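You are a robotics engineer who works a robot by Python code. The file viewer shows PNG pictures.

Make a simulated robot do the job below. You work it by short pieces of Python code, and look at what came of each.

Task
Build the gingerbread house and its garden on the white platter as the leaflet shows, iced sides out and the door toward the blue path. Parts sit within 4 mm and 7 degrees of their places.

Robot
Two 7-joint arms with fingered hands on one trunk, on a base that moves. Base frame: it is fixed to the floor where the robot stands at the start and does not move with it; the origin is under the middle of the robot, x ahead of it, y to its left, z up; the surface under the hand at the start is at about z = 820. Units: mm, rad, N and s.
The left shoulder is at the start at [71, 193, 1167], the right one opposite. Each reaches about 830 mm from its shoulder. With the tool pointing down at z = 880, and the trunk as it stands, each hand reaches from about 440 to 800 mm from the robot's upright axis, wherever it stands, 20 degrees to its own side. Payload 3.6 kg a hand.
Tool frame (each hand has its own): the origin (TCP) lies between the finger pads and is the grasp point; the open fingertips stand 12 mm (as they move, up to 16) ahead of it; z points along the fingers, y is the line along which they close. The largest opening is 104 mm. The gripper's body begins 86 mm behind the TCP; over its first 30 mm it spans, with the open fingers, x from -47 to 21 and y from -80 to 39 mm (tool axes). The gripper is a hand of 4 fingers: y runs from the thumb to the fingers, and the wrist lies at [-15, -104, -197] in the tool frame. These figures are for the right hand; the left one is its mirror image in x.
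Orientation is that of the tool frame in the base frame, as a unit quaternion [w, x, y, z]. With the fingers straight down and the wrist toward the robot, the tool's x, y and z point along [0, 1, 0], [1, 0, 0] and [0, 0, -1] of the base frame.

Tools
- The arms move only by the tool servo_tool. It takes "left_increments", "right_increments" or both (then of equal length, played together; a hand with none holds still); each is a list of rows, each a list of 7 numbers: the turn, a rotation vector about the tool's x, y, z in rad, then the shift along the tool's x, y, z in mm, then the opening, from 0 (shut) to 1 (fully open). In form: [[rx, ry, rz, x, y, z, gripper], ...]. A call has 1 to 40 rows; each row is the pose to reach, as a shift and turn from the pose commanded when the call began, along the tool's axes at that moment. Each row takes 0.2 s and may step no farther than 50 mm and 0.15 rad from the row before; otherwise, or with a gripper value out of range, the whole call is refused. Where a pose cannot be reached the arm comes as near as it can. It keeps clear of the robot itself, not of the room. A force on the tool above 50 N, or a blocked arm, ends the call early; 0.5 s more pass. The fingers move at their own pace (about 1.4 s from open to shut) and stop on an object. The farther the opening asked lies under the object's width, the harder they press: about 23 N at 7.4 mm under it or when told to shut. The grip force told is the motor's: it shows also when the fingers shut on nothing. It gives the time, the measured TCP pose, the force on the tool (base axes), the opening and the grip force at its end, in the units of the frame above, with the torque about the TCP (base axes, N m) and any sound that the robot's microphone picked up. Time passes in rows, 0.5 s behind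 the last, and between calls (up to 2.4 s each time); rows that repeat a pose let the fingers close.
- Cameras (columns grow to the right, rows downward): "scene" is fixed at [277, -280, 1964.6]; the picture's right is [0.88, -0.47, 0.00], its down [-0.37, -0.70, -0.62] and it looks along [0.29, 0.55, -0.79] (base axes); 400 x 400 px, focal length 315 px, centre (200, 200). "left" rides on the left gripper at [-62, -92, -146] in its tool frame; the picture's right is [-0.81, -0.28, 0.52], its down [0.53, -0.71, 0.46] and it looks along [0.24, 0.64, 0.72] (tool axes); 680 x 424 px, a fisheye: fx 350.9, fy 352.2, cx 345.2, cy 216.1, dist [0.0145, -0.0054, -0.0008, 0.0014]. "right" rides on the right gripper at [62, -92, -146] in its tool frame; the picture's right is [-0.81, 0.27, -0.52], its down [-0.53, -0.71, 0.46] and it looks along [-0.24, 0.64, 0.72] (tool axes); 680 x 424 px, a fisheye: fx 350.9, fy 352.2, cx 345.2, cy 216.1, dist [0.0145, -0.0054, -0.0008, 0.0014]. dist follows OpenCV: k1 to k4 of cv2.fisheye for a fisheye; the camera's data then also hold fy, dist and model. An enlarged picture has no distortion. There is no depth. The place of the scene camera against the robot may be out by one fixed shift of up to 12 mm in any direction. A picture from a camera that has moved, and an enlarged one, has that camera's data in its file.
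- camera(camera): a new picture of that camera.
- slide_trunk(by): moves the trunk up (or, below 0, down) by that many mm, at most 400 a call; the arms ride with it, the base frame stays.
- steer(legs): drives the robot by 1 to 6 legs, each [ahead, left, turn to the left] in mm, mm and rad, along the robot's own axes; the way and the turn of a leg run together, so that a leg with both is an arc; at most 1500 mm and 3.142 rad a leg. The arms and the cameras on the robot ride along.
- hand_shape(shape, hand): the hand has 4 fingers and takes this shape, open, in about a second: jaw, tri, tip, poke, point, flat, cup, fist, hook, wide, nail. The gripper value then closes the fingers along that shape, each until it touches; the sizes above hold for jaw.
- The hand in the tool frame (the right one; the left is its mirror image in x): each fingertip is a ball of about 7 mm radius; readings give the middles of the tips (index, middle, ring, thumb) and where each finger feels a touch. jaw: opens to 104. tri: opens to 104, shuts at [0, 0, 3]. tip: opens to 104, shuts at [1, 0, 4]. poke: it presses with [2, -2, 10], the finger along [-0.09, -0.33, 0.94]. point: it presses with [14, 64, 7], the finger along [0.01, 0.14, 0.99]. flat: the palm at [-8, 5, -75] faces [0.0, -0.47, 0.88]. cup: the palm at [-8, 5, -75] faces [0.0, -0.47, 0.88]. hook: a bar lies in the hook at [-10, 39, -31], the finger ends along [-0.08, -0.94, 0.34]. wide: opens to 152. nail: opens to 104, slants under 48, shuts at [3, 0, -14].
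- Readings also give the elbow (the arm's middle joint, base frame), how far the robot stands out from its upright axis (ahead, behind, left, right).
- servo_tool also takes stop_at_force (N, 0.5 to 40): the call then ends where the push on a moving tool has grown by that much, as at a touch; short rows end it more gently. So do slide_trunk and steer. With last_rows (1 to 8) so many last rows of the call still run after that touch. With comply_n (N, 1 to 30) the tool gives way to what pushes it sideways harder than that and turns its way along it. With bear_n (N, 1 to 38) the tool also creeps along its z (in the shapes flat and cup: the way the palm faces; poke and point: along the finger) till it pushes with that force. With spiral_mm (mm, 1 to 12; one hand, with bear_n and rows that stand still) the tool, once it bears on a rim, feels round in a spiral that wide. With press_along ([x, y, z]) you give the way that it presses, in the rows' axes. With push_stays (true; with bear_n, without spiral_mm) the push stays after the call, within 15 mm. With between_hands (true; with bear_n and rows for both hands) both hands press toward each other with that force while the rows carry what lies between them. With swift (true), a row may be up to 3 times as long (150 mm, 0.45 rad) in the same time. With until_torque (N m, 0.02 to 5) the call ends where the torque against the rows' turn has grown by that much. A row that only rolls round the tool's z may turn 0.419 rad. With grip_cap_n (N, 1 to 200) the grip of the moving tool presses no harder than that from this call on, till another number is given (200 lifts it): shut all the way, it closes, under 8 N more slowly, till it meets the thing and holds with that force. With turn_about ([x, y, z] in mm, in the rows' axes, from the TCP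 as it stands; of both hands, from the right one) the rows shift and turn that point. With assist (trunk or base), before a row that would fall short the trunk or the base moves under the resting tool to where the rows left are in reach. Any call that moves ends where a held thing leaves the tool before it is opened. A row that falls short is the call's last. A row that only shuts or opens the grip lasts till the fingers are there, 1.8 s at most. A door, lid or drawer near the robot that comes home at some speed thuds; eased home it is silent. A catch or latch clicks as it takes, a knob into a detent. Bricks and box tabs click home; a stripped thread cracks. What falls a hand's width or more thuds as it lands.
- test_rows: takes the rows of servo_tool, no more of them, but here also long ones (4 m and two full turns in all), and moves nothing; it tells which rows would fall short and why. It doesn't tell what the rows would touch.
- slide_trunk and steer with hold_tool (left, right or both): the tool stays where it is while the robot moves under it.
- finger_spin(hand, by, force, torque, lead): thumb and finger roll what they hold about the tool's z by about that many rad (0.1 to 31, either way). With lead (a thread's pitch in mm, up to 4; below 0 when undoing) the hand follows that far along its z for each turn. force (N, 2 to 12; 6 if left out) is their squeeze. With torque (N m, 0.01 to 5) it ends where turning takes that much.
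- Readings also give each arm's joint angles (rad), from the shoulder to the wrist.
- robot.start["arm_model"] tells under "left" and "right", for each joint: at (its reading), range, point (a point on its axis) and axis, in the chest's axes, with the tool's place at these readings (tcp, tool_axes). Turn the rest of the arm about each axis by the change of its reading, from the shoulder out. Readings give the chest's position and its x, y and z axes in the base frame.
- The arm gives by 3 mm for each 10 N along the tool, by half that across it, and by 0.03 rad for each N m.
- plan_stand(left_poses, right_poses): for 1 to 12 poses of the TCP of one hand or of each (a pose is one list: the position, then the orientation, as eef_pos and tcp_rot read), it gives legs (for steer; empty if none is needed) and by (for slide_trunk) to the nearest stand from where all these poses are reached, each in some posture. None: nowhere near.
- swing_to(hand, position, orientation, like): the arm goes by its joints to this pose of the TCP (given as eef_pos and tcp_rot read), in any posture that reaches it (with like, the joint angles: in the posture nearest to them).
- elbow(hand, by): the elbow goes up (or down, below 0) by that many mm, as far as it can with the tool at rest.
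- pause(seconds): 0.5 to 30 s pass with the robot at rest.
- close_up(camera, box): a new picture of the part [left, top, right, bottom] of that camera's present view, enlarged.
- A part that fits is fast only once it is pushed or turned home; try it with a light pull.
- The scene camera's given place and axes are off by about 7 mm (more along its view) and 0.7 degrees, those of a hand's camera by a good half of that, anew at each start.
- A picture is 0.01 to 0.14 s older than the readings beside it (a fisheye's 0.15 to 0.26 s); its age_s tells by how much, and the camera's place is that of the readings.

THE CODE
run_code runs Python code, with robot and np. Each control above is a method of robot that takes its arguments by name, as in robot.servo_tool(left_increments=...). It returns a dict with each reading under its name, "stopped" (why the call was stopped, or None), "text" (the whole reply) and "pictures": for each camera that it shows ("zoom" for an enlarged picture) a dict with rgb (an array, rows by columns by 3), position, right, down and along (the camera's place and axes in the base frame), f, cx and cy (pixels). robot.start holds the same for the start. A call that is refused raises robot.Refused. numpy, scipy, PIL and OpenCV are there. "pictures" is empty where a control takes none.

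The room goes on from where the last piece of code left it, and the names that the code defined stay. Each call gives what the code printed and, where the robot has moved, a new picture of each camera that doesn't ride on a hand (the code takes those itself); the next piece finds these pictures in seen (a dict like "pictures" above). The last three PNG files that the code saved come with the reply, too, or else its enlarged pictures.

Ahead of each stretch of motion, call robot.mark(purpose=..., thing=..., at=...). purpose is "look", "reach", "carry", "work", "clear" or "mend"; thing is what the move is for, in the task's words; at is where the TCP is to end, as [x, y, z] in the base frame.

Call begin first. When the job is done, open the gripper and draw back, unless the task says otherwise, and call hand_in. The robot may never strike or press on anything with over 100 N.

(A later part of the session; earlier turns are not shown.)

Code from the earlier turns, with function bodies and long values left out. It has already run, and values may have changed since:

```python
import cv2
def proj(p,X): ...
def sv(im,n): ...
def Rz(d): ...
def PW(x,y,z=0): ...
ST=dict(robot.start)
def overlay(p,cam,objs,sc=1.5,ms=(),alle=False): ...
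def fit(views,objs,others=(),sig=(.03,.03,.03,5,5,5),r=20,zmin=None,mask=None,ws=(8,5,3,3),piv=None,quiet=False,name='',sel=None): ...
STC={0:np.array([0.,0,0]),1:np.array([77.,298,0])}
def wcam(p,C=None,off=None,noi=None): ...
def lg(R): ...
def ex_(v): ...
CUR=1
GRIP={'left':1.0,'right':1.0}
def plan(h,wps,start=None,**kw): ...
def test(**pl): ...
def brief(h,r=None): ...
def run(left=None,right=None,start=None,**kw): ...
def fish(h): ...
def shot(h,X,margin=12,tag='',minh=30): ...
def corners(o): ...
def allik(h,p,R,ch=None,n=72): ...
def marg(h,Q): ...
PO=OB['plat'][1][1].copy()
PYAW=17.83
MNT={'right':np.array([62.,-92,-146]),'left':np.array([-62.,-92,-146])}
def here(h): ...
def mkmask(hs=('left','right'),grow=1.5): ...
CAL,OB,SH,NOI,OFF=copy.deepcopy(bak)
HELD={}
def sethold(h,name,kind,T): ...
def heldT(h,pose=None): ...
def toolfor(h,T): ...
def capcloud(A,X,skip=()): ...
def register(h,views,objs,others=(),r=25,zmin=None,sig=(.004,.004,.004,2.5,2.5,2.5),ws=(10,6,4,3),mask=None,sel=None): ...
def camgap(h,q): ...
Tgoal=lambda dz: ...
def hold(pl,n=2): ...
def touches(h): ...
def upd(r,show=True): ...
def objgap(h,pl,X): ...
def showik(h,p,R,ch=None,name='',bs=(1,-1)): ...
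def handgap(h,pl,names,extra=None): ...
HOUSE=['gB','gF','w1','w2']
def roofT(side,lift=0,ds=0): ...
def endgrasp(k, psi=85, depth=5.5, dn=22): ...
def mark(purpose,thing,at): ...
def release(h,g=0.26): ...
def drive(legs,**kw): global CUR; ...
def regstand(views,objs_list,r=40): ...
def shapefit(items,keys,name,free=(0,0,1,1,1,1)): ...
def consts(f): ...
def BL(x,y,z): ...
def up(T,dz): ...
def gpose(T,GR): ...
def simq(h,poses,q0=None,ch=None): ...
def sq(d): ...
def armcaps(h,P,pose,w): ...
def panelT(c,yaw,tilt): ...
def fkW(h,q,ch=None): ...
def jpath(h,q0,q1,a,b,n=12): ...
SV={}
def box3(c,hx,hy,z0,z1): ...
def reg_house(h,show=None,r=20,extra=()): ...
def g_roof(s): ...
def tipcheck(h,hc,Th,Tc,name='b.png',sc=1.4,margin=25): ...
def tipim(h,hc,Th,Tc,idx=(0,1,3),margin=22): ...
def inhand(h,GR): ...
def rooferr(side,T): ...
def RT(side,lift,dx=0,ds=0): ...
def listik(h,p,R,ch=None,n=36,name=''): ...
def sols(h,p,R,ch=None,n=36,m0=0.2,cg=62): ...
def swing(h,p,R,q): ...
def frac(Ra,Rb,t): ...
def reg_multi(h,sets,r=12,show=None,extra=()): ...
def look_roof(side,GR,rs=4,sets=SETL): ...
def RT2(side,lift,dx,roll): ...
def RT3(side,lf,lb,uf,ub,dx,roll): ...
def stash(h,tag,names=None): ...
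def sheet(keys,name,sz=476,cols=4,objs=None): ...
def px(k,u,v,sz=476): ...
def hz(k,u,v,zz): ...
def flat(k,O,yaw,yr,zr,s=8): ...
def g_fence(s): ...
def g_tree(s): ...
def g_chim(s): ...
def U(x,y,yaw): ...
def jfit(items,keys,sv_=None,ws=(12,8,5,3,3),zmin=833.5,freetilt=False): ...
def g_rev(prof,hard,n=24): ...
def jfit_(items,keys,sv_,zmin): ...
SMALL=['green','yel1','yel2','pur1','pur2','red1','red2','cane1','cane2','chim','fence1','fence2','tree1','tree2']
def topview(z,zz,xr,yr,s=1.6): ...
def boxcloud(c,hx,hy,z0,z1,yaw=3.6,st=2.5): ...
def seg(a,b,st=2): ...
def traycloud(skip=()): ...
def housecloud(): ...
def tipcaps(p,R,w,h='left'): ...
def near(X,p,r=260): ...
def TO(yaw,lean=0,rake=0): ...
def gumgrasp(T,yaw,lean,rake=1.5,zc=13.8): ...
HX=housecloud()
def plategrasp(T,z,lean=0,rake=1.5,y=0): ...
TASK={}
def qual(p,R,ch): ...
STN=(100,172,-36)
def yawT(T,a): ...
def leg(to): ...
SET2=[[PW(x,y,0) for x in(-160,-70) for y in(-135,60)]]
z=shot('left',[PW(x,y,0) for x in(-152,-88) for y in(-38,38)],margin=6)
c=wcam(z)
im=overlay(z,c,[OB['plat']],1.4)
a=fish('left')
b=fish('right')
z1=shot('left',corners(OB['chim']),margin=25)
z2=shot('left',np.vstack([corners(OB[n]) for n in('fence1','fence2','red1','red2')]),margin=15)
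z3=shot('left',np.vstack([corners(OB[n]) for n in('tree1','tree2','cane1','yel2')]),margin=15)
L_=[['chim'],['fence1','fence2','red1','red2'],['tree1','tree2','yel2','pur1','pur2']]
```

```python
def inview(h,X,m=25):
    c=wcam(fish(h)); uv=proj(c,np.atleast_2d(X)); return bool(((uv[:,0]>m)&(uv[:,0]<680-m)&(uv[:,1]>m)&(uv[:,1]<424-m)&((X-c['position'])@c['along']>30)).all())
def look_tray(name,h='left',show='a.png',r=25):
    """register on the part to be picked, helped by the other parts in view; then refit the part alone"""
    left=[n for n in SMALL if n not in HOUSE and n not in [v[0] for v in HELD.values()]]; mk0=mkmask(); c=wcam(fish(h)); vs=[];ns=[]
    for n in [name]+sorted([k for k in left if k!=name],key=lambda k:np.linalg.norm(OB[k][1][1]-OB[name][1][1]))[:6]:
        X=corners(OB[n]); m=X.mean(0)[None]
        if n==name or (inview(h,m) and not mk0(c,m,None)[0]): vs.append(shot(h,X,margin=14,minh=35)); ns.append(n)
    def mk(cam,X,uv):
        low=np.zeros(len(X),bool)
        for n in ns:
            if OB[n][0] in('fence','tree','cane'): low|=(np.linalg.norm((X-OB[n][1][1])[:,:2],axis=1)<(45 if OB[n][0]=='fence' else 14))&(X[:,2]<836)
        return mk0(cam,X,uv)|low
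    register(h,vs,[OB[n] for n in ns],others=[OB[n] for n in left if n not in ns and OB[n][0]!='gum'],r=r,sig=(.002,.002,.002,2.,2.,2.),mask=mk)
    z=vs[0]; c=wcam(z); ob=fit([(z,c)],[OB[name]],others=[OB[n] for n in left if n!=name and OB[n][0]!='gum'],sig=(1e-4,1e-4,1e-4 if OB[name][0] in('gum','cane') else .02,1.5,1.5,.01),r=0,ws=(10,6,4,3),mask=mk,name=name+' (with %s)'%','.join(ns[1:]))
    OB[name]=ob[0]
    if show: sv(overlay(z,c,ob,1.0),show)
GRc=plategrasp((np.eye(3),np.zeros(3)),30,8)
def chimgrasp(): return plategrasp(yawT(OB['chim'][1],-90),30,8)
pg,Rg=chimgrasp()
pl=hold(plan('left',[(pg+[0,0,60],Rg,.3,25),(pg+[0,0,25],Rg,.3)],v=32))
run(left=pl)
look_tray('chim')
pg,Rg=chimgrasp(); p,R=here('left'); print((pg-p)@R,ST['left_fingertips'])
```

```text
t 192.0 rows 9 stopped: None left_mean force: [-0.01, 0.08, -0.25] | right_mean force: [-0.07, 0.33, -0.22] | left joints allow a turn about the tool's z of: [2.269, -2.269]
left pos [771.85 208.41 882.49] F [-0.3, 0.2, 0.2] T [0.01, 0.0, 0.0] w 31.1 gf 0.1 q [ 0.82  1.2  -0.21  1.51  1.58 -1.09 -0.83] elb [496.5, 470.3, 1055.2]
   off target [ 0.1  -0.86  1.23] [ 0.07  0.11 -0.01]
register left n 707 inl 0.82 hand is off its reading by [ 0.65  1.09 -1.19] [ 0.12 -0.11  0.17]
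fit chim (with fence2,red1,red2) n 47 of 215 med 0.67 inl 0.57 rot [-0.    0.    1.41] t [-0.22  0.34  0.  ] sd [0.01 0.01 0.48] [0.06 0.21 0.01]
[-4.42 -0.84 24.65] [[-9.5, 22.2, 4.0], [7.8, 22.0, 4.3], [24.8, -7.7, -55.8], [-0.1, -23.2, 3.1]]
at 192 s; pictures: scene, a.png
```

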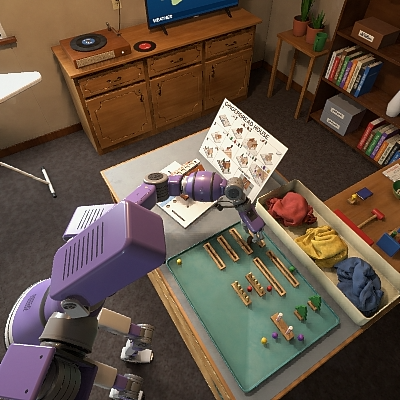

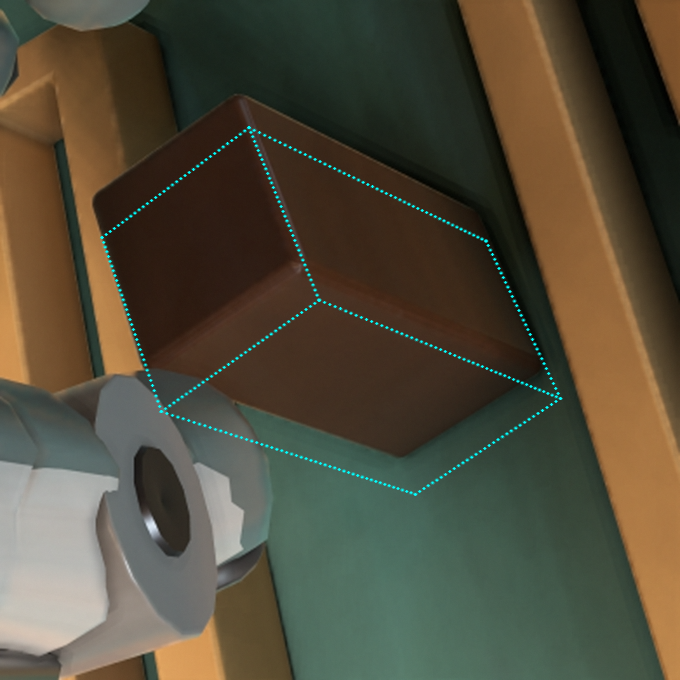

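```python
def look_tray(name,h='left',show='a.png'):
    left=[n for n in SMALL if n not in HOUSE and n not in [v[0] for v in HELD.values()]]; mk0=mkmask(); c=wcam(fish(h)); vs=[];ns=[]
    for n in [name]+sorted([k for k in left if k!=name],key=lambda k:np.linalg.norm(OB[k][1][1]-OB[name][1][1]))[:6]:
        X=corners(OB[n]); m=X.mean(0)[None]
        if n==name or (inview(h,m) and not mk0(c,m,None)[0]): vs.append(shot(h,X,margin=22,minh=70)); ns.append(n)
    def mk(cam,X,uv):
        low=np.zeros(len(X),bool)
        for n in ns:
            if OB[n][0] in('fence','tree','cane'): low|=(np.linalg.norm((X-OB[n][1][1])[:,:2],axis=1)<(45 if OB[n][0]=='fence' else 14))&(X[:,2]<836)
        return mk0(cam,X,uv)|low
    oth=[OB[n] for n in left if n!=name and OB[n][0] not in('gum','cane')]
    NOI.pop((h,ST['clock']),None)
    register(h,vs[:1],[OB[name]],others=oth,r=42,sig=(.001,.001,.001,2.,2.,2.),mask=mk,ws=(14,9,6,4))
    if len(vs)>1: register(h,vs,[OB[n] for n in ns],others=[OB[n] for n in left if n not in ns and OB[n][0] not in('gum','cane')],r=0,sig=(.003,.003,.003,1.,1.,1.),mask=mk,ws=(8,5,4,3))
    z=vs[0]; c=wcam(z); ob=fit([(z,c)],[OB[name]],others=oth,sig=(1e-4,1e-4,1e-4 if OB[name][0] in('gum','cane') else .02,1.5,1.5,.01),r=0,ws=(10,6,4,3),mask=mk,name=name+' (with %s)'%','.join(ns[1:]))
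    OB[name]=ob[0]
    if show: sv(overlay(z,c,ob,1.0),show)
OB['chim']=('chim',U(772.25,209.28,11.1))
look_tray('chim')
pg,Rg=chimgrasp(); p,R=here('left'); print((pg-p),ST['left_fingertips'])
```

```text
register left n 119 inl 0.76 hand is off its reading by [ 1.24  3.67 -2.86] [ 0.02 -0.02  0.01]
register left n 910 inl 0.68 hand is off its reading by [ 0.31  4.37 -1.21] [ 0.07 -0.12  0.23]
fit chim (with fence2,red1,red2) n 105 of 143 med 0.51 inl 0.67 rot [ 0.    0.   -0.27] t [ 0.05 -0.07  0.  ] sd [0.01 0.01 0.53] [0.06 0.06 0.01]
[ -0.36  -3.57 -25.02] [[-9.5, 22.2, 4.0], [7.8, 22.0, 4.3], [24.8, -7.7, -55.8], [-0.1, -23.2, 3.1]]
at 192 s; pictures: a.png
```

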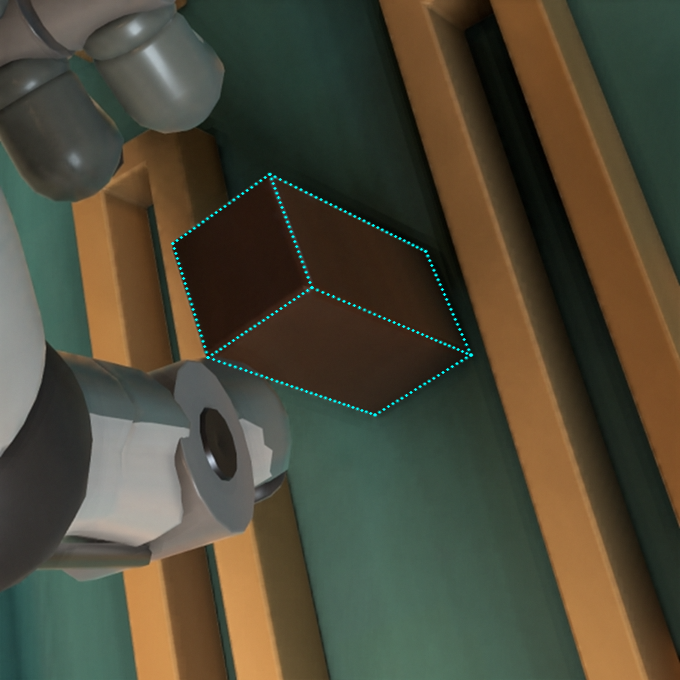

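```python
def close_on(name,cap,h='left'):
    r=upd(robot.servo_tool(**{h+'_increments':[[0,0,0,0,0,0,0.0]]},grip_cap_n=cap)); GRIP[h]=0.0
    print('closed t',r['clock'],'touch',r.get(h+'_touch'),'w',r[h+'_gripper_width'],'gf',r[h+'_grip_force'],'F',r[h+'_contact_force'])
def pick(name,pg,Rg,g,cap,via=None,h='left'):
    p,R=here(h); rel=((OB[name][1][1]-pg)@Rg,Rg.T@OB[name][1][0])
    pl=plan(h,[(pg+[0,0,13] if via is None else via,Rg,g,6),(pg,Rg,g)],v=11,acc=1.2,dec=2)
    r=run(**{h:pl},stop_at_force=None) if False else run(**{h:pl})
    close_on(name,cap,h)
    p,R=here(h); sethold(h,name,OB[name][0],(R@rel[1],p+R@rel[0]))
def refit_small(h='left',rs=8,ts=1.2,show='a.png',others=(),sel=None,zmin=None,extra=(),margin=26,sig=(.06,.06,.06,1.5,1.5,1.5)):
    name,kind,old=HELD[h]; T0=heldT(h); mk0=mkmask([h]); z=shot(h,corners((kind,T0)),margin=margin,minh=55,tag='held'); vs=[(z,wcam(z))]; p,R=here(h); piv=p+R[:,2]*3.5
    mk=mk0 if zmin is None else (lambda cam,X,uv: mk0(cam,X,uv)|(X[:,2]<zmin))
    rng=np.random.default_rng(0); best=None
    for i in range(10):
        x=rng.normal(size=6)*np.r_[[np.radians(rs)/2]*3,[ts]*3]*(i>0); base=T0 if i<6 or best is None else best[1][0][1]; x*=1 if i<6 else .3; Q=ex_(x[:3])
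        try: ob=fit(vs,[(kind,(Q@base[0],Q@(base[1]-piv)+piv+x[3:]))],mask=mk,r=0,ws=(16,10,6,4),quiet=True,sel=sel,sig=sig,others=others,piv=piv)
        except Exception as e: continue
        T=ob[0][1]; d=(T[0]@T0[0].T@(piv-T0[1])+T[1])-piv; sc=fit.score-1.5*(d@d)
        if best is None or sc>best[0]: best=(sc,ob)
    ob=fit(vs,best[1],mask=mk,r=0,ws=(5,4,3),sel=sel,sig=sig,others=others,piv=piv,name='held '+name); T=ob[0][1]; sethold(h,name,kind,T)
    a=T[0][:,2]; print('   axis in tool',R.T@a,'pinch point off',((T[0]@T0[0].T@(piv-T0[1])+T[1])-piv)@R,'turned by',np.degrees(lg(HELD[h][2][0]@old[0].T)),'tilt %.1f'%np.degrees(np.arccos(a[2])))
    if show: sv(overlay(z,wcam(z),ob+list(extra),1.3),show)
    return T
pick('chim',pg,Rg,.28,8)
T=refit_small()
```

```text
t 193.1 rows 4 stopped: None left joints allow a turn about the tool's z of: [2.269, -4.538]
left pos [771.14 203.09 856.12] F [-0.4, 0.8, -0.4] T [0.0, 0.01, -0.02] w 30.4 gf 0.2 q [ 0.8   1.16 -0.22  1.49  1.56 -1.06 -0.87] elb [490.2, 467.6, 1042.9]
   off target [-0.66 -6.12 -0.14] [-0.   -0.02 -0.2 ]
closed t 194.8 touch [[-8.2, 8.4, 2.8], [8.3, 7.1, 3.3], None, [-1.1, -9.8, 3.5]] w 15.2 gf 8.1 F [0.0, -0.3, 0.6]
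fit held chim n 67 of 113 med 0.17 inl 0.94 rot [0.05 0.02 0.11] t [-0.   -0.01  0.01] sd [0.34 0.24 0.46] [0.45 0.43 0.67]
   axis in tool [ 0.11  0.04 -0.99] pinch point off [-0.03  0.57 -0.53] turned by [ 1.11  1.82 -0.95] tilt 2.1
at 195 s; pictures: scene, a.png
```

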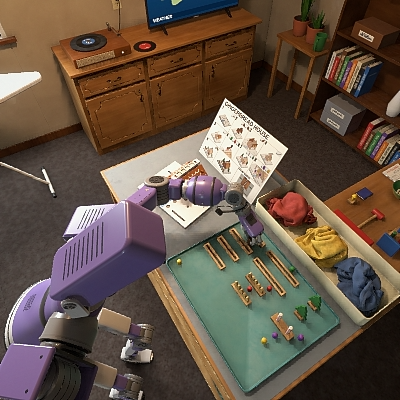

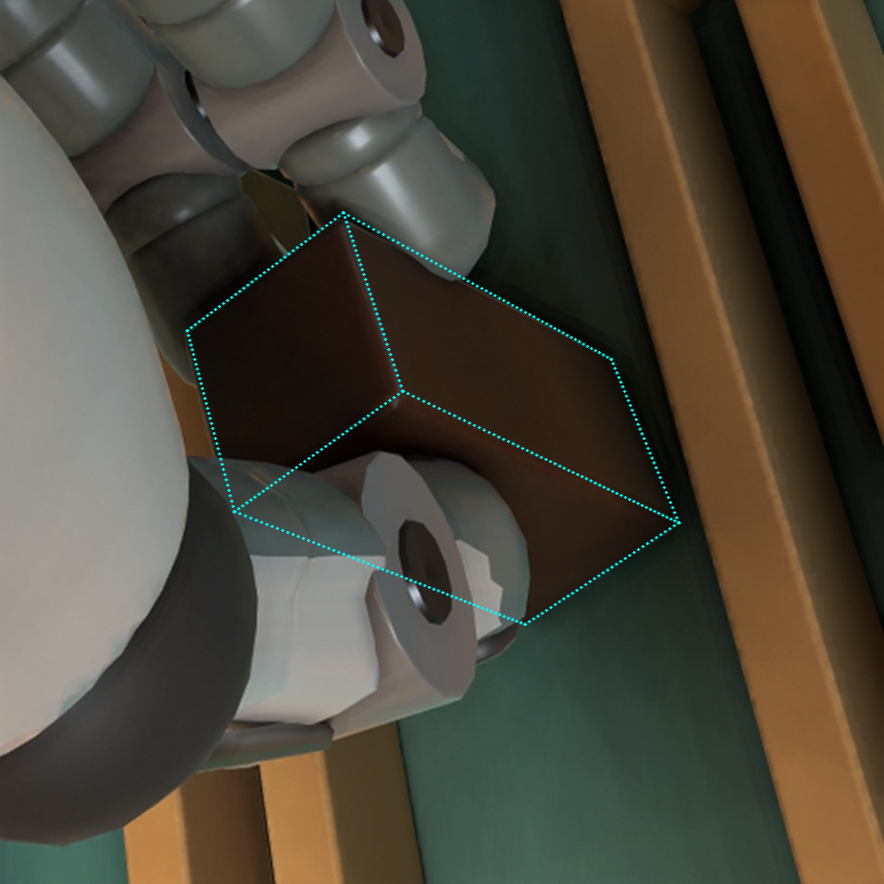

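```python
def pegT(Tg,d,a,clear,lean,gap,height):
    """peg (origin at its bottom centre) tipped toward the horizontal unit vector d; its low edge gap mm from the hole's wall, height mm over the rim"""
    Q=ex_(np.cross([0,0,1],d)*np.radians(lean)); e=Tg[1]+d*(a+clear-gap)+[0,0,height]; return (Q@Tg[0],e-Q@(d*a))
def pegerr(Tg,d,a,clear,T):
    ax=T[0][:,2]; u=d-ax*(ax@d); u/=np.linalg.norm(u); e=T[1]+a*u-Tg[1]; s=np.cross([0,0,1],d)
    print('   low edge: gap %.2f side %.2f height %.2f | lean along %.1f across %.1f yaw %.1f | centre off'%(a+clear-e@d,e@s,e[2],np.degrees(np.arcsin(ax@d)),np.degrees(np.arcsin(ax@s)),np.degrees(lg(T[0]@Tg[0].T)[2])),((T[1]-Tg[1])@Rz(PYAW)))
def pdir(deg): return Rz(PYAW+deg)[:,0]
def carry(h,pg,Rg,lift=55,top=None,g=0.0,v=42,side=None,down_=30):
    p,R=here(h); top=max(p[2]+lift,pg[2]+down_) if top is None else top; dv=pg-p; L=np.linalg.norm(dv[:2]); u=np.r_[dv[:2]/L,0]
    w1=p+[0,0,lift]; w3=pg+[0,0,down_]; w2=np.r_[(pg-u*min(170,.45*L))[:2],top] if side is None else np.array(side,float)
    return hold(plan(h,[(p+[0,0,min(22,lift/2)],R,g,5),(w1+u*12,frac(R,Rg,.06),g,30),(w2,frac(R,Rg,.8),g,70),(w3,Rg,g,down_*.75),(pg,Rg,g)],v=v,w=.12,acc=2.5,dec=3))
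Bm=OB['beam'][1]
def pocket(x,yaw=0):
    Bm=OB['beam'][1]; return (Rz(PYAW+yaw),Bm[1]+Bm[0]@np.array([0,x,0]))
CH=dict(d=pdir(135),a=8.8*1.414,clear=0.8*1.414)
Tg=pocket(1.5*SH['b_p']); print((Tg[1]-PO)@Rz(PYAW))
pg,Rg=toolfor('left',pegT(Tg,lean=6,gap=2.2,height=6,**CH))
pl=carry('left',pg,Rg,lift=60); print(len(pl),sq(simq('left',pl))); print(objgap('left',pl,HX)); t=test(left=pl)
```

```text
[ 39.04   0.23 115.88]
17 q [-0.45  1.33  1.52  0.63  1.83 -1.78 -1.75] err 0.0 marg 0.18 step 0.44 cam 35 q6 1.05 elb 1047 ext (463, 589)
[316, 312, 291, 257, 223, 192, 165, 142, 122, 97, 69, 40, 31, 13, 6, 6, 6]
every row is in reach
at 195 s; pictures: scene
```

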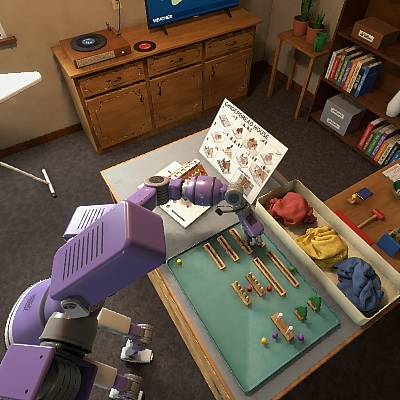

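```python
for dd in(135,-135):
  for yw in(0,90):
    CH['d']=pdir(dd); pg,Rg=toolfor('left',pegT(pocket(1.5*SH['b_p'],yw),lean=6,gap=2.2,height=6,**CH))
    pl=carry('left',pg,Rg,lift=60); print(dd,yw,len(pl),sq(simq('left',pl))); showik('left',pg,Rg,bs=(-1,))
```

```text
135 0 17 q [-0.45  1.33  1.52  0.63  1.83 -1.78 -1.75] err 0.0 marg 0.18 step 0.44 cam 35 q6 1.05 elb 1047 ext (463, 589)
 left ext 588 | q6-1: n 56 margin 0.40 q [ 0.34  1.9  -1.37  0.63 -2.46 -1.6  -2.3 ] elbow [ 468.  511. 1235.] camgap 77
135 90 21 q [-0.28  0.89  1.45  1.72  0.88 -1.4   0.25] err 0.0 marg 0.5 step 0.45 cam 83 q6 0.88 elb 1035 ext (381, 479)
 left ext 435 | q6-1: n 62 margin 0.68 q [-0.41  0.9   1.47  1.72  0.93 -1.33  0.31] elbow [ 324.  568. 1054.] camgap 93
-135 0 17 q [-0.47  1.29  1.53  0.83  1.72 -1.74 -1.64] err 0.0 marg 0.2 step 0.37 cam 34 q6 1.07 elb 1047 ext (464, 573)
 left ext 572 | q6-1: n 59 margin 0.52 q [ 1.72  1.88 -1.34  0.83  2.34 -1.48 -1.77] elbow [ 407.  559. 1190.] camgap 64
-135 90 21 q [-0.3   0.92  1.39  1.78  0.75 -1.44  0.28] err 0.0 marg 0.45 step 0.43 cam 83 q6 0.88 elb 1040 ext (374, 479)
 left ext 422 | q6-1: n 59 margin 0.73 q [ 2.22  0.49  1.57  1.78 -0.93 -1.2  -1.58] elbow [ 582.  261. 1200.] camgap 78
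at 195 s; pictures: none, as the robot has not moved
```

```python
CH['d']=pdir(-135); Tg=pocket(1.5*SH['b_p'])
pg,Rg=toolfor('left',pegT(Tg,lean=7,gap=2.2,height=7,**CH))
pl=carry('left',pg,Rg,lift=60); t=test(left=pl); print(objgap('left',pl,HX)); assert 'every row' in t
mark('carry','chimney',toolfor('left',(Tg[0],Tg[1]-[0,0,7.5]))[0])
run(left=pl); print('camgap',camgap('left',np.array(ST['left_joint angles'])))
def look_ridge(Tg,PEG,rs=8,show=('a.png','b.png')):
    h='left'; H=(HELD[h][1],heldT(h)); objs=[OB[n] for n in HOUSE]; mk0=mkmask([h])
    z=shot(h,np.vstack([corners(OB['beam']),[PW(x,50,70) for x in(-78,78)]]),margin=10); z2=shot(h,[PW(x,y,0) for x in(-160,-75) for y in(-60,130)],margin=10)
    def mk(cam,X,uv): L=(X-PO)@Rz(PYAW); return mk0(cam,X,uv)|(L[:,2]<-0.5)
    NOI.pop((h,ST['clock']),None)
    register(h,[z,z2],[OB['plat']]+[OB[n] for n in HOUSE if n in('beam','r1','r2')],others=[H]+[OB[n] for n in HOUSE if n not in('beam','r1','r2')],r=25,mask=mk)
    T=refit_small(h,rs=rs,show=None,others=[OB['beam']]+[OB[n] for n in HOUSE if n in SMALL])
    z3=shot(h,np.vstack([corners(OB['beam'])]),margin=8); c=wcam(z3)
    ob=fit([(z3,c)],[OB['beam']],others=[(H[0],T)]+[OB[n] for n in HOUSE if n!='beam'],sig=(.002,.002,.003,.6,.6,.2),r=0,ws=(6,4,3),mask=mk,name='beam'); OB['beam']=ob[0]
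    zz=shot(h,np.vstack([corners((H[0],T)),Tg[1]+[[14,14,0],[-14,-14,0],[14,-14,0],[-14,14,0]]]),margin=20,minh=50); sv(overlay(zz,wcam(zz),[(H[0],T),OB['beam']],1.3),'a.png')
    return T
T=look_ridge(Tg,CH); Tg=pocket(1.5*SH['b_p']); pegerr(Tg,T=T,**CH)
a=fish('left'); sv(a['rgb'],'b.png')
```

```text
every row is in reach
[316, 312, 291, 257, 223, 192, 165, 143, 122, 98, 69, 42, 32, 14, 7, 7, 7]
t 198.4 rows 17 stopped: None left_mean force: [0.16, -0.06, -0.6] | left_touch: [[-9.9, 8.4, 3.6], [9.1, 7.3, 3.1], -, [-0.8, -10.4, 3.5]] | right_mean force: [0.13, 0.08, 0.32] | left joints allow a turn about the tool's z of: [0.349, -2.793]
left pos [711.5  606.56 991.78] F [-0.2, 0.0, -0.6] T [0.01, 0.0, 0.0] w 15.1 gf 7.5 q [ 0.    1.27  1.39  0.86  1.4  -1.88 -1.63] elb [431.7, 539.1, 1100.3]
   off target [ 0.93  0.95 -2.76] [-0.28  0.14 -0.11]
camgap 42.24542464026574
register left n 0 inl nan hand is off its reading by [0. 0. 0.] [0. 0. 0.]
fit held chim n 0 of 0 med nan inl nan rot [0. 0. 0.] t [0. 0. 0.] sd [3.44 3.44 3.44] [1.5 1.5 1.5]
   axis in tool [ 0.11  0.04 -0.99] pinch point off [-0.  0. -0.] turned by [0. 0. 0.] tilt 6.7
fit beam n 0 of 0 med nan inl nan rot [0. 0. 0.] t [0. 0. 0.] sd [0.11 0.11 0.17] [0.6 0.6 0.2]
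   low edge: gap 3.28 side 0.40 height 4.29 | lean along 6.7 across -0.0 yaw -0.1 | centre off [1.74 1.18 5.74]
at 198 s; pictures: scene, a.png, b.png
```

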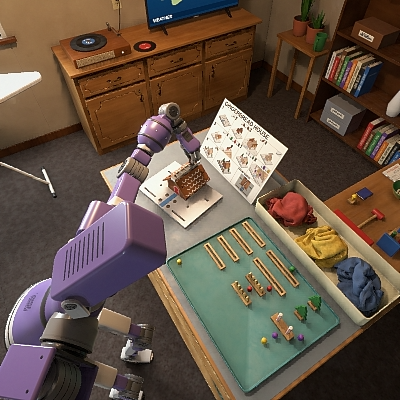

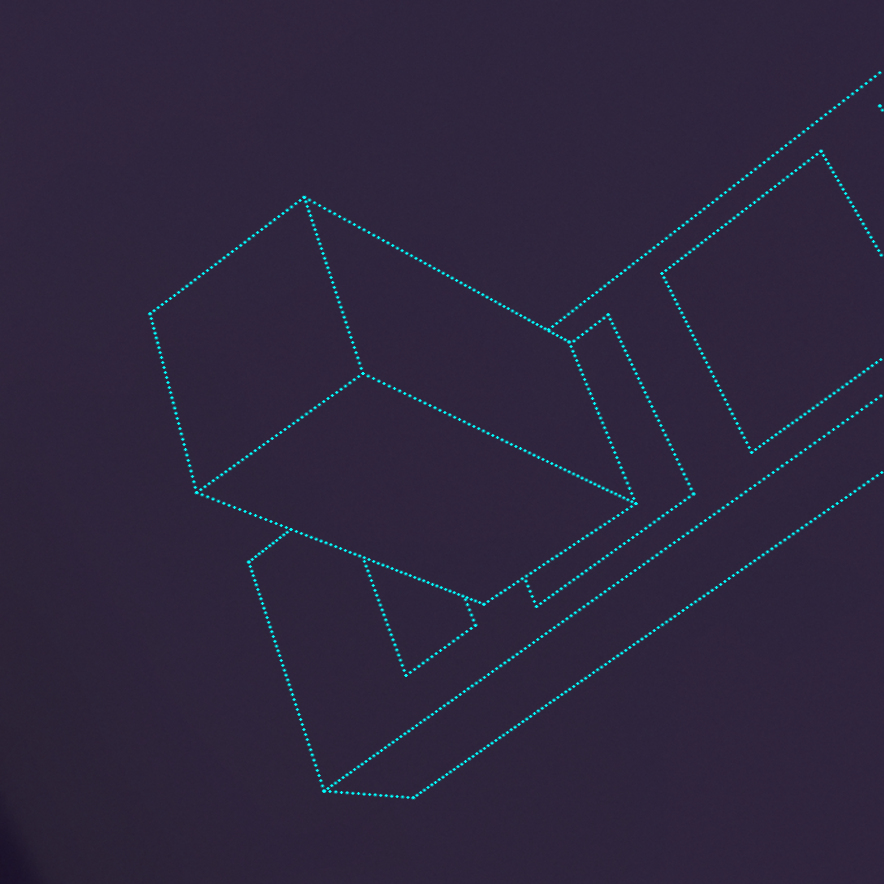

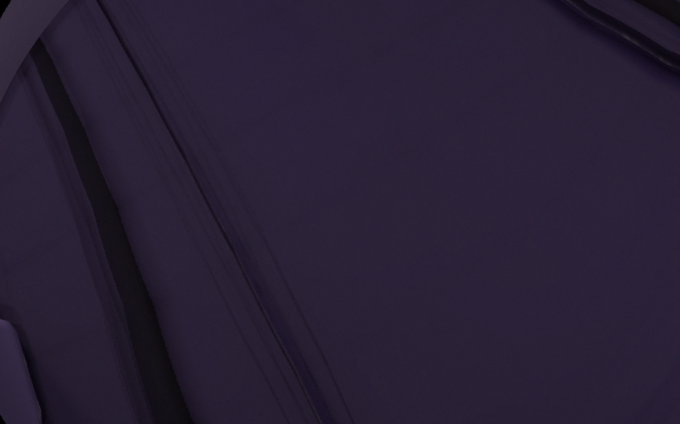

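```python
p,R=here('left'); Q,E,d=allik('left',p,R,n=48); q0=np.array(ST['left_joint angles'])
print('beam posture camgap',camgap('left',np.array([1.92,0.95,-1.23,0.9,2.,-1.53,-1.42])))
for q,e in sorted(zip(Q.tolist(),E.tolist()),key=lambda a:a[1][2]):
    q=np.array(q)
    if q[5]<0 and e[1]>480: print(q,np.round(e),'m %.2f cam %.0f'%(marg('left',q),camgap('left',q)))
```

```text
beam posture camgap 51.02359582533205
[ 0.19  1.26  1.35  0.85  1.27 -1.94 -1.66] [ 444.  531. 1093.] m 0.07 cam 41
[ 0.02  1.27  1.39  0.85  1.39 -1.88 -1.64] [ 437.  538. 1100.] m 0.12 cam 43
[-0.16  1.28  1.44  0.85  1.51 -1.83 -1.64] [ 429.  544. 1109.] m 0.18 cam 44
[ 2.8   1.85 -1.65  0.85  1.63 -1.77 -1.64] [ 423.  549. 1118.] m 0.16 cam 47
[-0.34  1.29  1.49  0.85  1.63 -1.77 -1.64] [ 423.  549. 1118.] m 0.23 cam 47
[ 2.62  1.85 -1.59  0.85  1.75 -1.72 -1.64] [ 417.  554. 1129.] m 0.29 cam 49
[-0.53  1.29  1.55  0.85  1.75 -1.72 -1.64] [ 417.  554. 1129.] m 0.29 cam 49
[ 2.43  1.85 -1.53  0.85  1.86 -1.66 -1.66] [ 413.  557. 1140.] m 0.34 cam 52
[-0.71  1.29  1.61  0.85  1.86 -1.66 -1.66] [ 413.  557. 1140.] m 0.34 cam 52
[ 2.25  1.86 -1.47  0.85  1.98 -1.61 -1.67] [ 410.  559. 1152.] m 0.40 cam 55
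[-0.9   1.29  1.67  0.85  1.98 -1.61 -1.67] [ 410.  559. 1152.] m 0.26 cam 55
[ 2.07  1.86 -1.42  0.85  2.1  -1.56 -1.7 ] [ 407.  560. 1164.] m 0.45 cam 59
[-1.08  1.28  1.72  0.85  2.1  -1.56 -1.7 ] [ 407.  560. 1164.] m 0.08 cam 59
[ 1.89  1.87 -1.37  0.85  2.22 -1.52 -1.73] [ 406.  560. 1177.] m 0.49 cam 62
[ 1.72  1.88 -1.33  0.85  2.34 -1.47 -1.77] [ 406.  559. 1189.] m 0.52 cam 65
[ 1.56  1.9  -1.3   0.85  2.46 -1.44 -1.81] [ 408.  557. 1202.] m 0.40 cam 68
[ 1.41  1.91 -1.28  0.85  2.59 -1.4  -1.85] [ 410.  554. 1214.] m 0.28 cam 70
[ 1.27  1.92 -1.26  0.85  2.71 -1.38 -1.9 ] [ 414.  550. 1225.] m 0.15 cam 73
[ 0.51  2.02 -1.29  0.85 -2.78 -1.37 -2.24] [ 455.  507. 1270.] m 0.08 cam 82
[ 0.18  2.06 -1.35  0.85 -2.41 -1.45 -2.38] [ 482.  482. 1272.] m 0.46 cam 84
[ 0.39  2.03 -1.31  0.85 -2.66 -1.39 -2.29] [ 464.  499. 1272.] m 0.21 cam 83
[ 0.28  2.05 -1.33  0.85 -2.53 -1.42 -2.34] [ 473.  490. 1273.] m 0.33 cam 84
at 198 s; pictures: none, as the robot has not moved
```

```python
r=upd(robot.elbow(hand='left',by=52)); brief('left'); print(r['stopped'],r['clock'],'camgap',camgap('left',np.array(ST['left_joint angles'])),r.get('left_touch'))
a=fish('left'); sv(a['rgb'],'b.png')
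T=look_ridge(Tg,CH); Tg=pocket(1.5*SH['b_p']); pegerr(Tg,T=T,**CH)
```

```text
left pos [711.77 606.58 992.05] F [-0.2, 0.0, 0.1] T [-0.02, 0.01, 0.0] w 14.6 gf 7.4 q [-0.81  1.28  1.61  0.86  1.94 -1.62 -1.67] elb [407.1, 561.0, 1147.9]
None 200.2 camgap 55.020788693455856 [[-8.7, 7.9, 4.2], [8.9, 7.1, 4.1], None, [0.0, -9.4, 2.8]]
register left n 2135 inl 0.85 hand is off its reading by [-0.61  4.1  -1.4 ] [-0.15  0.2   0.31]
fit held chim n 82 of 126 med 0.37 inl 0.74 rot [-0.07 -0.04  0.05] t [-0.07  0.04  0.09] sd [0.33 0.3  0.38] [0.49 0.32 0.65]
   axis in tool [ 0.13  0.05 -0.99] pinch point off [-0.09 -1.17 -1.31] turned by [ 0.42 -1.53  1.16] tilt 6.0
fit beam n 355 of 365 med 0.25 inl 0.92 rot [-0.01  0.09  0.42] t [-0.01 -0.2   0.11] sd [0.11 0.1  0.07] [0.06 0.07 0.14]
   low edge: gap 6.86 side -3.57 height 4.57 | lean along 5.8 across 1.6 yaw -0.9 | centre off [1.51 6.51 5.83]
at 200 s; pictures: scene, b.png, a.png
```

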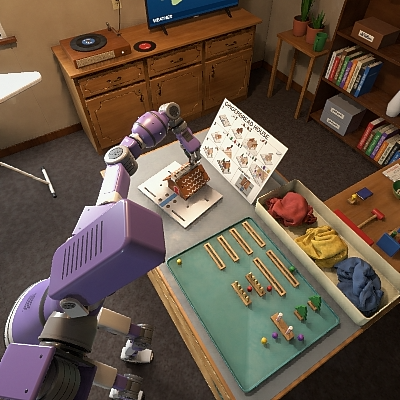

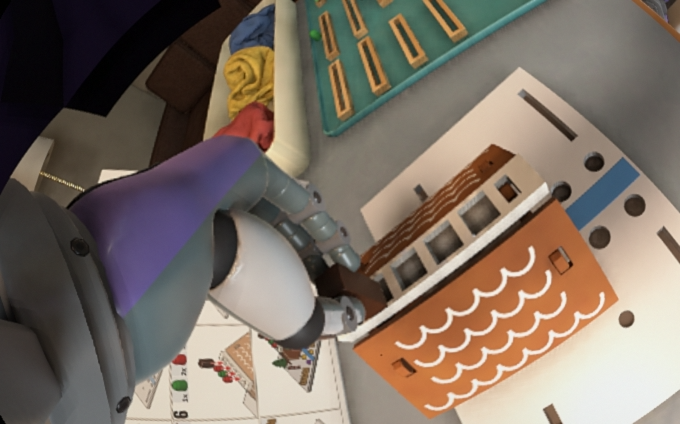

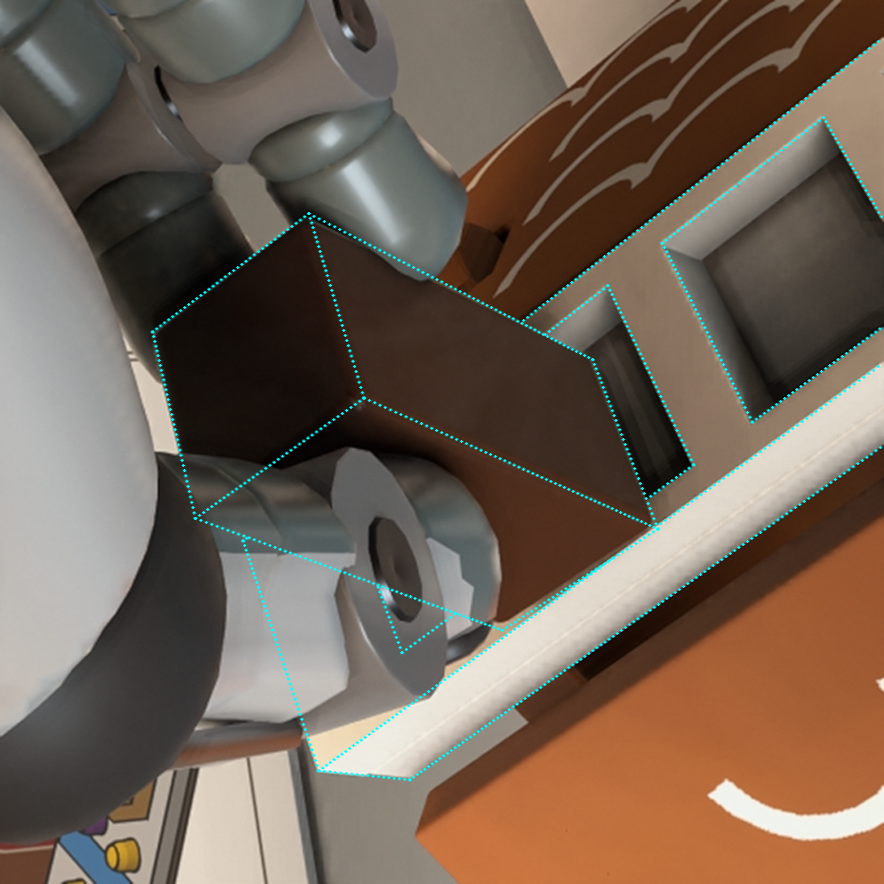

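```python
OFF[CUR]=OFF[CUR]+[0.6,1.0,np.radians(0.25)]
PIN={'chim':np.array([0,0,30.])}
_refit_small=refit_small
def refit_small(h='left',**kw):
    show=kw.pop('show','a.png'); _refit_small(h,show=None,**kw); name,kind,(Rl,tl)=HELD[h]; c=Rl@PIN[name]+tl; tc=ST.get(h+'_touch'); r=c-MNT[h]; r/=np.linalg.norm(r)
    ok=tc is not None and tc[3] is not None and tc[0] is not None and tc[1] is not None
    A=[r[2]/.7,1/1.0]; b=[(3.5-c[2])/.7,0]; y0=None
    if ok:
        f=np.array([tc[0],tc[1]]); t=np.array(tc[3])
        if kind in('gum','cane'):
            rad=SH['u_r0'] if kind=='gum' else SH['n_r']; y0=(f[:,1].mean()-np.sqrt(max(1,rad**2-((f[0,0]-f[1,0])/2)**2))+t[1]+rad)/2+.9
        else: y0=(f[:,1].mean()+t[1])/2+.9
        A.append(r[1]/.7); b.append((y0-c[1])/.7)
    A=np.array(A); dl=A@np.array(b)/(A@A); HELD[h]=(name,kind,(Rl,tl+dl*r)); print('   pinch centre in tool',c,'touch y',y0 and round(y0,2),'-> shift along view %.2f'%dl)
    T=heldT(h)
    if show: z=shot(h,corners((kind,T)),margin=26,minh=55); sv(overlay(z,wcam(z),[(kind,T)],1.3),show)
    return T
T=look_ridge(Tg,CH); Tg=pocket(1.5*SH['b_p']); pegerr(Tg,T=T,**CH)
z=shot('scene',corners(('chim',T)),margin=8,minh=20); sv(overlay(z,wcam(z),[('chim',T),OB['beam']],2.2),'b.png')
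```

```text
register left n 2138 inl 0.90 hand is off its reading by [ 0.64  0.39 -1.31] [-0.13  0.19  0.06]
fit held chim n 90 of 124 med 0.37 inl 0.76 rot [-0. -0.  0.] t [ 0.02 -0.02 -0.03] sd [0.33 0.26 0.35] [0.48 0.32 0.65]
   axis in tool [ 0.13  0.05 -0.99] pinch point off [-0.06 -0.11 -0.16] turned by [-0.06  0.03 -0.07] tilt 6.0
   pinch centre in tool [-0.18 -0.71  1.51] touch y -0.05 -> shift along view 1.40
fit beam n 329 of 342 med 0.20 inl 0.92 rot [0.02 0.02 0.06] t [-0.04  0.    0.08] sd [0.11 0.11 0.07] [0.06 0.08 0.15]
   low edge: gap 6.80 side -2.70 height 3.69 | lean along 5.8 across 1.5 yaw -0.8 | centre off [2.08 5.85 4.95]
at 200 s; pictures: a.png, b.png
```

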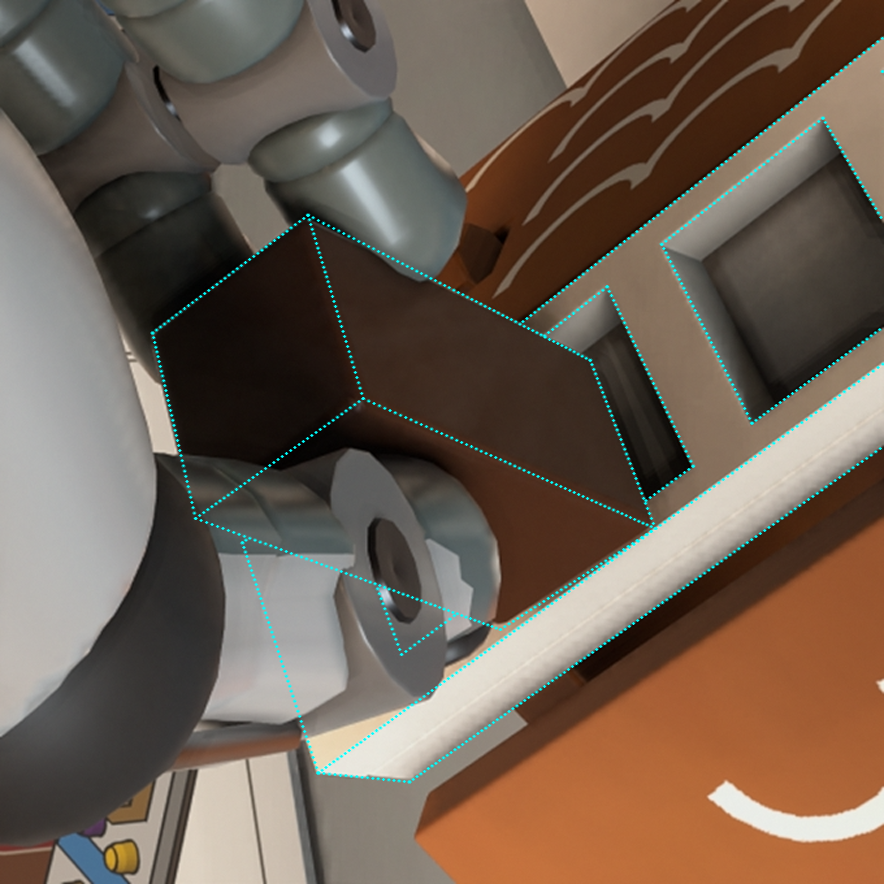

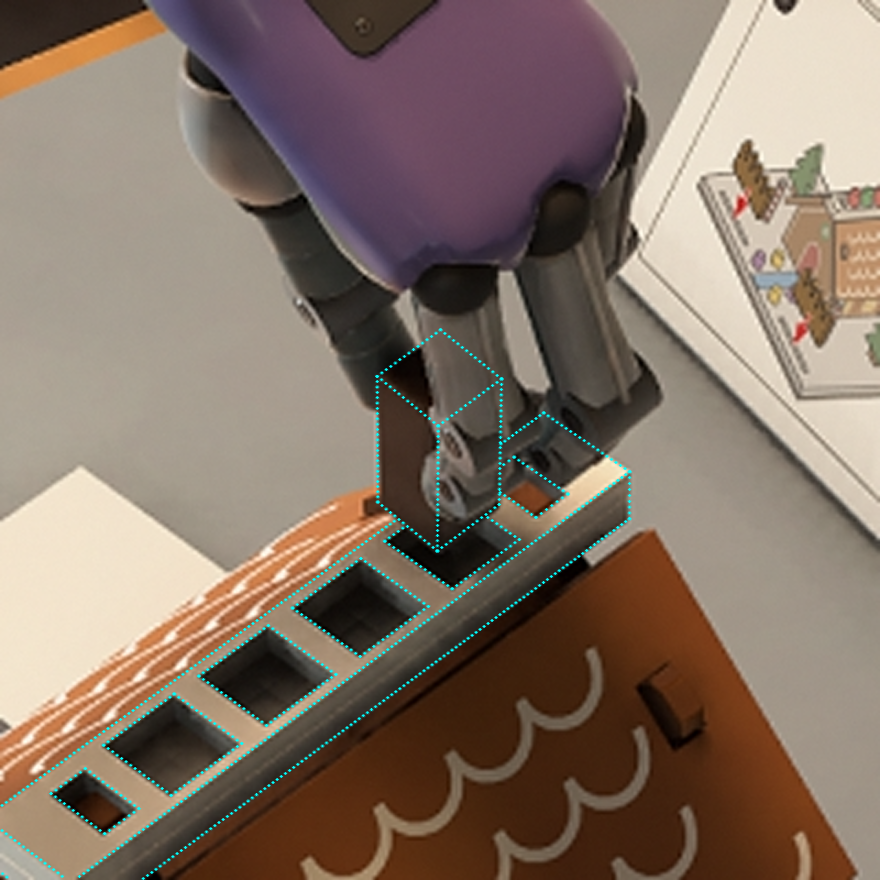

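```python
def insert_peg(Tg,PEG,lean,depth,gap0,h0=2.5,over=.8,force=3.5,h='left'):
    a=PEG['a']; cl=PEG['clear']; d1=a*np.sin(np.radians(lean))
    st=[(lean,gap0,h0),(lean,gap0,h0*.4),(lean,gap0,-.55*d1),(lean,gap0*.45,-.9*d1),(lean,-over,-1.1*d1),(lean*.64,-over,-1.1*d1-.7),(lean*.28,-over*.6,-1.1*d1-1.6),(0,cl*.3,-1.1*d1-2.9)]
    z=st[-1][2]
    while z>-depth+.01: z=max(-depth,z-2.2); st.append((0,cl,z))
    st=[s for i,s in enumerate(st) if s[2]>=-depth-.01 or i<7]
    pl=[toolfor(h,pegT(Tg,lean=l,gap=g,height=z,**PEG))+(0.0,) for l,g,z in st]
    return run(**{h:pl},stop_at_force=force)
r=insert_peg(Tg,CH,7,8.2,2.6,h0=3.2)
T=look_ridge(Tg,CH); Tg=pocket(1.5*SH['b_p']); pegerr(Tg,T=T,**CH)
z=shot('scene',corners(('chim',T)),margin=8,minh=20); sv(overlay(z,wcam(z),[('chim',T),OB['beam']],2.2),'b.png')
```

```text
t 202.6 rows 10 stopped: None left_touch: [[-8.7, 7.8, 4.0], [8.4, 8.2, 3.1], -, [-0.4, -9.8, 3.0]] | left joints allow a turn about the tool's z of: [0.175, -3.665]
left pos [711.76 607.   981.04] F [0.2, 0.4, 2.7] T [-0.03, 0.03, 0.01] w 14.6 gf 7.9 q [-0.75  1.34  1.51  0.69  2.04 -1.66 -1.73] elb [422.8, 553.9, 1148.8]
   off target [ 0.12 -0.76  3.26] [ 0.34 -0.3  -0.19]
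register left n 2034 inl 0.92 hand is off its reading by [-0.56  1.49 -1.01] [-0.23  0.2  -0.02]
fit held chim n 41 of 81 med 0.26 inl 0.93 rot [0.21 0.21 0.41] t [-0.16  0.08  0.12] sd [0.63 0.61 0.63] [0.82 0.59 0.92]
   axis in tool [ 0.12  0.02 -0.99] pinch point off [ 0.04 -0.18 -0.52] turned by [-2.12  0.61  0.33] tilt 2.1
   pinch centre in tool [ 0.32 -0.23  2.1 ] touch y -0.0 -> shift along view 0.90
fit beam n 336 of 342 med 0.21 inl 0.95 rot [ 0.02 -0.   -0.09] t [-0.04 -0.09  0.05] sd [0.11 0.1  0.08] [0.06 0.08 0.14]
   low edge: gap 1.36 side 0.64 height -5.94 | lean along -0.9 across -1.9 yaw -0.8 | centre off [ 0.62 -0.3  -6.13]
at 203 s; pictures: scene, a.png, b.png
```

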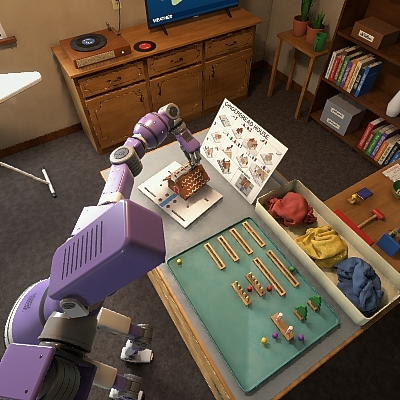

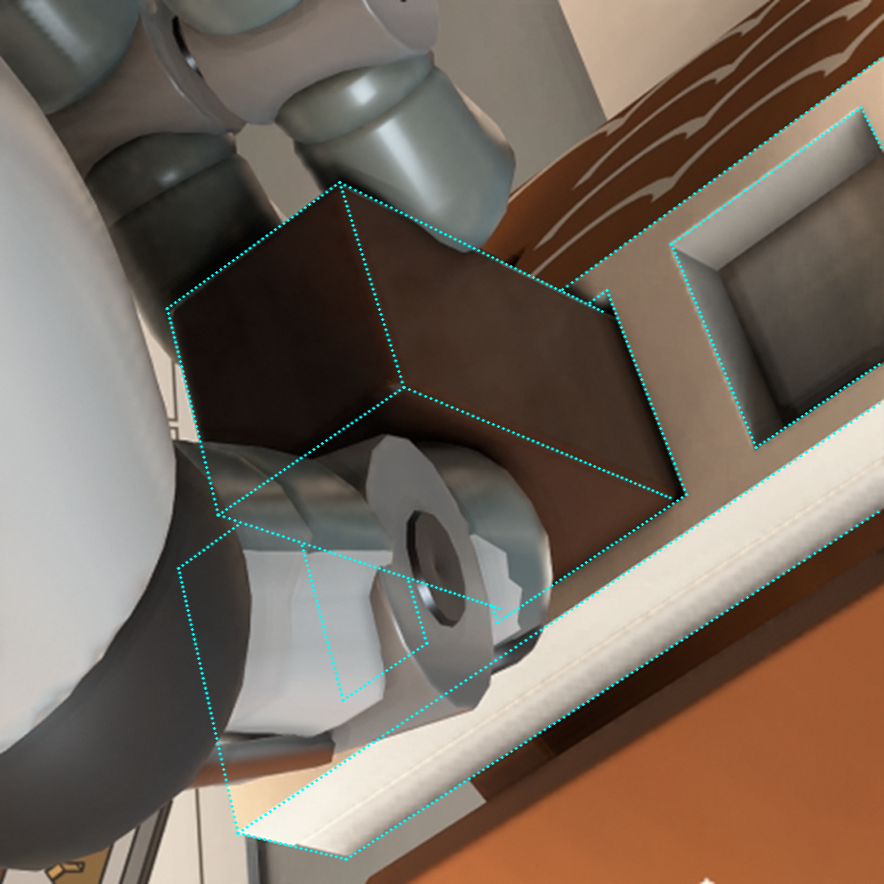

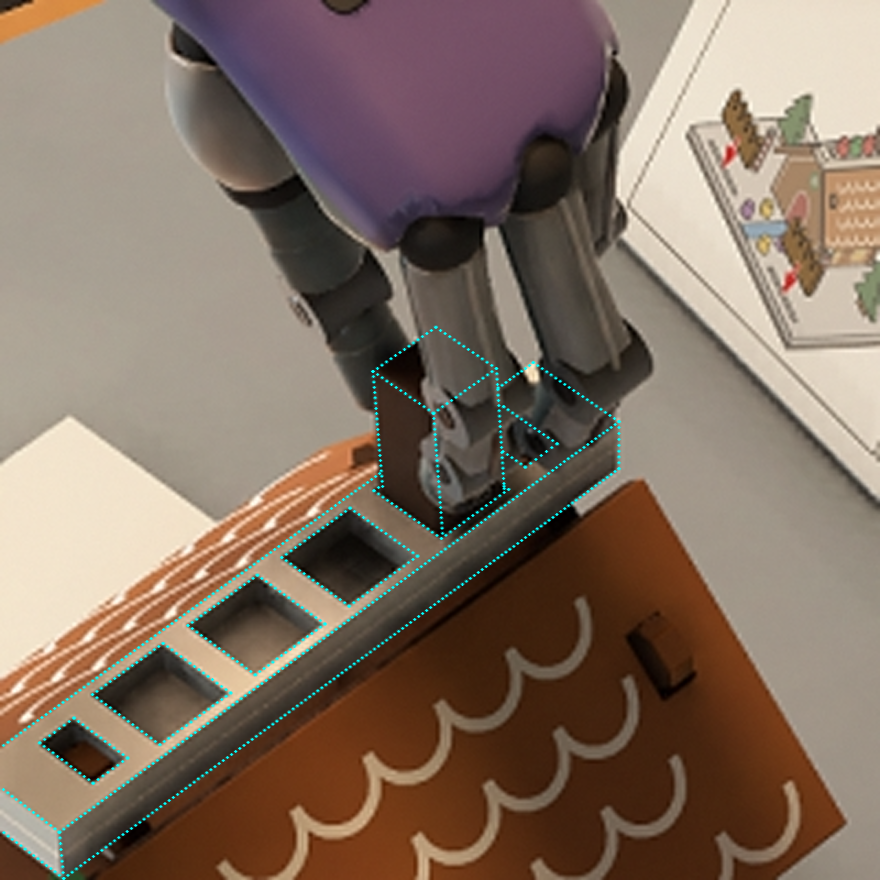

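```python
mark('clear','chimney',here('left')[0]+[0,0,30])
release('left',0.28)
OB['chim']=('chim',(Tg[0],Tg[1]-[0,0,7.5])); HOUSE.append('chim')
def check_small(name,h='left',sig=(.03,.03,.03,.6,.6,2.),zmin=None,show='a.png'):
    mk0=mkmask([h]); vs=[]
    for c in(h,'scene'):
        z=shot(c,corners(OB[name]),margin=22 if c!='scene' else 6,minh=55 if c!='scene' else 20); vs.append((z,wcam(z)))
    T0=OB[name][1]; zm=(T0[1][2]+(7.6 if T0[1][2]>900 else 11.2 if OB[name][0]!='gum' else 8.2)) if zmin is None else zmin
    ob=fit(vs,[OB[name]],others=[OB[n] for n in HOUSE if n!=name],sig=sig,r=0,ws=(10,6,4,3),mask=lambda cam,X,uv:mk0(cam,X,uv)|(X[:,2]<zm),name=name)
    T=ob[0][1]; print('   %s off its place by'%name,(T[1]-T0[1])@Rz(PYAW),'tilt %.1f'%np.degrees(np.arccos(min(1,T[0][2,2]))))
    sv(np.hstack([cv2.resize(overlay(z,c,ob,1.2*680/z['rgb'].shape[0]),(816,816)) for z,c in vs]),show)
def reg_ridge(h='left'):
    mk0=mkmask([h]); z=shot(h,np.vstack([corners(OB['beam']),[PW(x,50,70) for x in(-78,78)]]),margin=10); z2=shot(h,[PW(x,y,0) for x in(-160,-75) for y in(-60,130)],margin=10)
    def mk(cam,X,uv): L=(X-PO)@Rz(PYAW); return mk0(cam,X,uv)|(L[:,2]<-0.5)
    register(h,[z,z2],[OB['plat']]+[OB[n] for n in HOUSE if n in('beam','r1','r2')],others=[OB[n] for n in HOUSE if n not in('beam','r1','r2')],r=25,mask=mk)
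reg_ridge(); check_small('chim')
HX=housecloud()
def reach(h,pg,Rg,g,lift=32,hov=25,v=45,side=None,over=60):
    p,R=here(h); ph=pg+[0,0,hov]; dv=ph-p; L=np.linalg.norm(dv[:2]); u=np.r_[dv[:2]/L,0]
    w=[(p+[0,0,lift],R,GRIP[h],14),((p+u*min(130,.35*L)+[0,0,lift+8]) if side is None else np.array(side,float),frac(R,Rg,.25),g,60),(ph+[0,0,over]-u*10,Rg,g,40),(ph,Rg,g)]
    return hold(plan(h,w,v=v,w=.12,acc=2,dec=3))
GG=dict(red2=(-95,10),red1=(-92,9),green=(-93,15))
pg,Rg=gumgrasp(OB['red2'][1],*GG['red2'])
pl=reach('left',pg,Rg,.28); a=simq('left',pl); print(len(pl),sq(a)); print(handgap('left',pl,HOUSE)); XT=traycloud(); print([capcloud(tipcaps(p,R,29),near(XT,p,300))[0] for p,R,g in pl[-6:]]); t=test(left=pl)
```

```text
released: w 29.1 touch None F [0.2, -0.6, 0.5]
register left n 1457 inl 0.92 hand is off its reading by [-0.57  0.21  1.39] [ 0.12  0.13 -0.11]
fit chim n 84 of 129 med 0.44 inl 0.79 rot [-1.29 -1.23  0.07] t [0.3  0.12 1.79] sd [0.37 0.38 0.48] [0.28 0.23 0.28]
   chim off its place by [0.32 0.02 1.79] tilt 1.8
20 q [-0.88  2.24  0.91  1.48  2.21 -0.46 -0.93] err 0.0 marg 0.26 step 0.25 cam 41 q6 0.46 elb 1111 ext (428, 586)
[3, 14, 29, 67, 107, 134, 157, 185, 217, 242, 266, 290, 316, 345, 373, 378, 374, 373, 373, 373]
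[49.4, 29.2, 20.5, 15.4, 15.4, 15.4]
every row is in reach
at 204 s; pictures: scene, a.png
```

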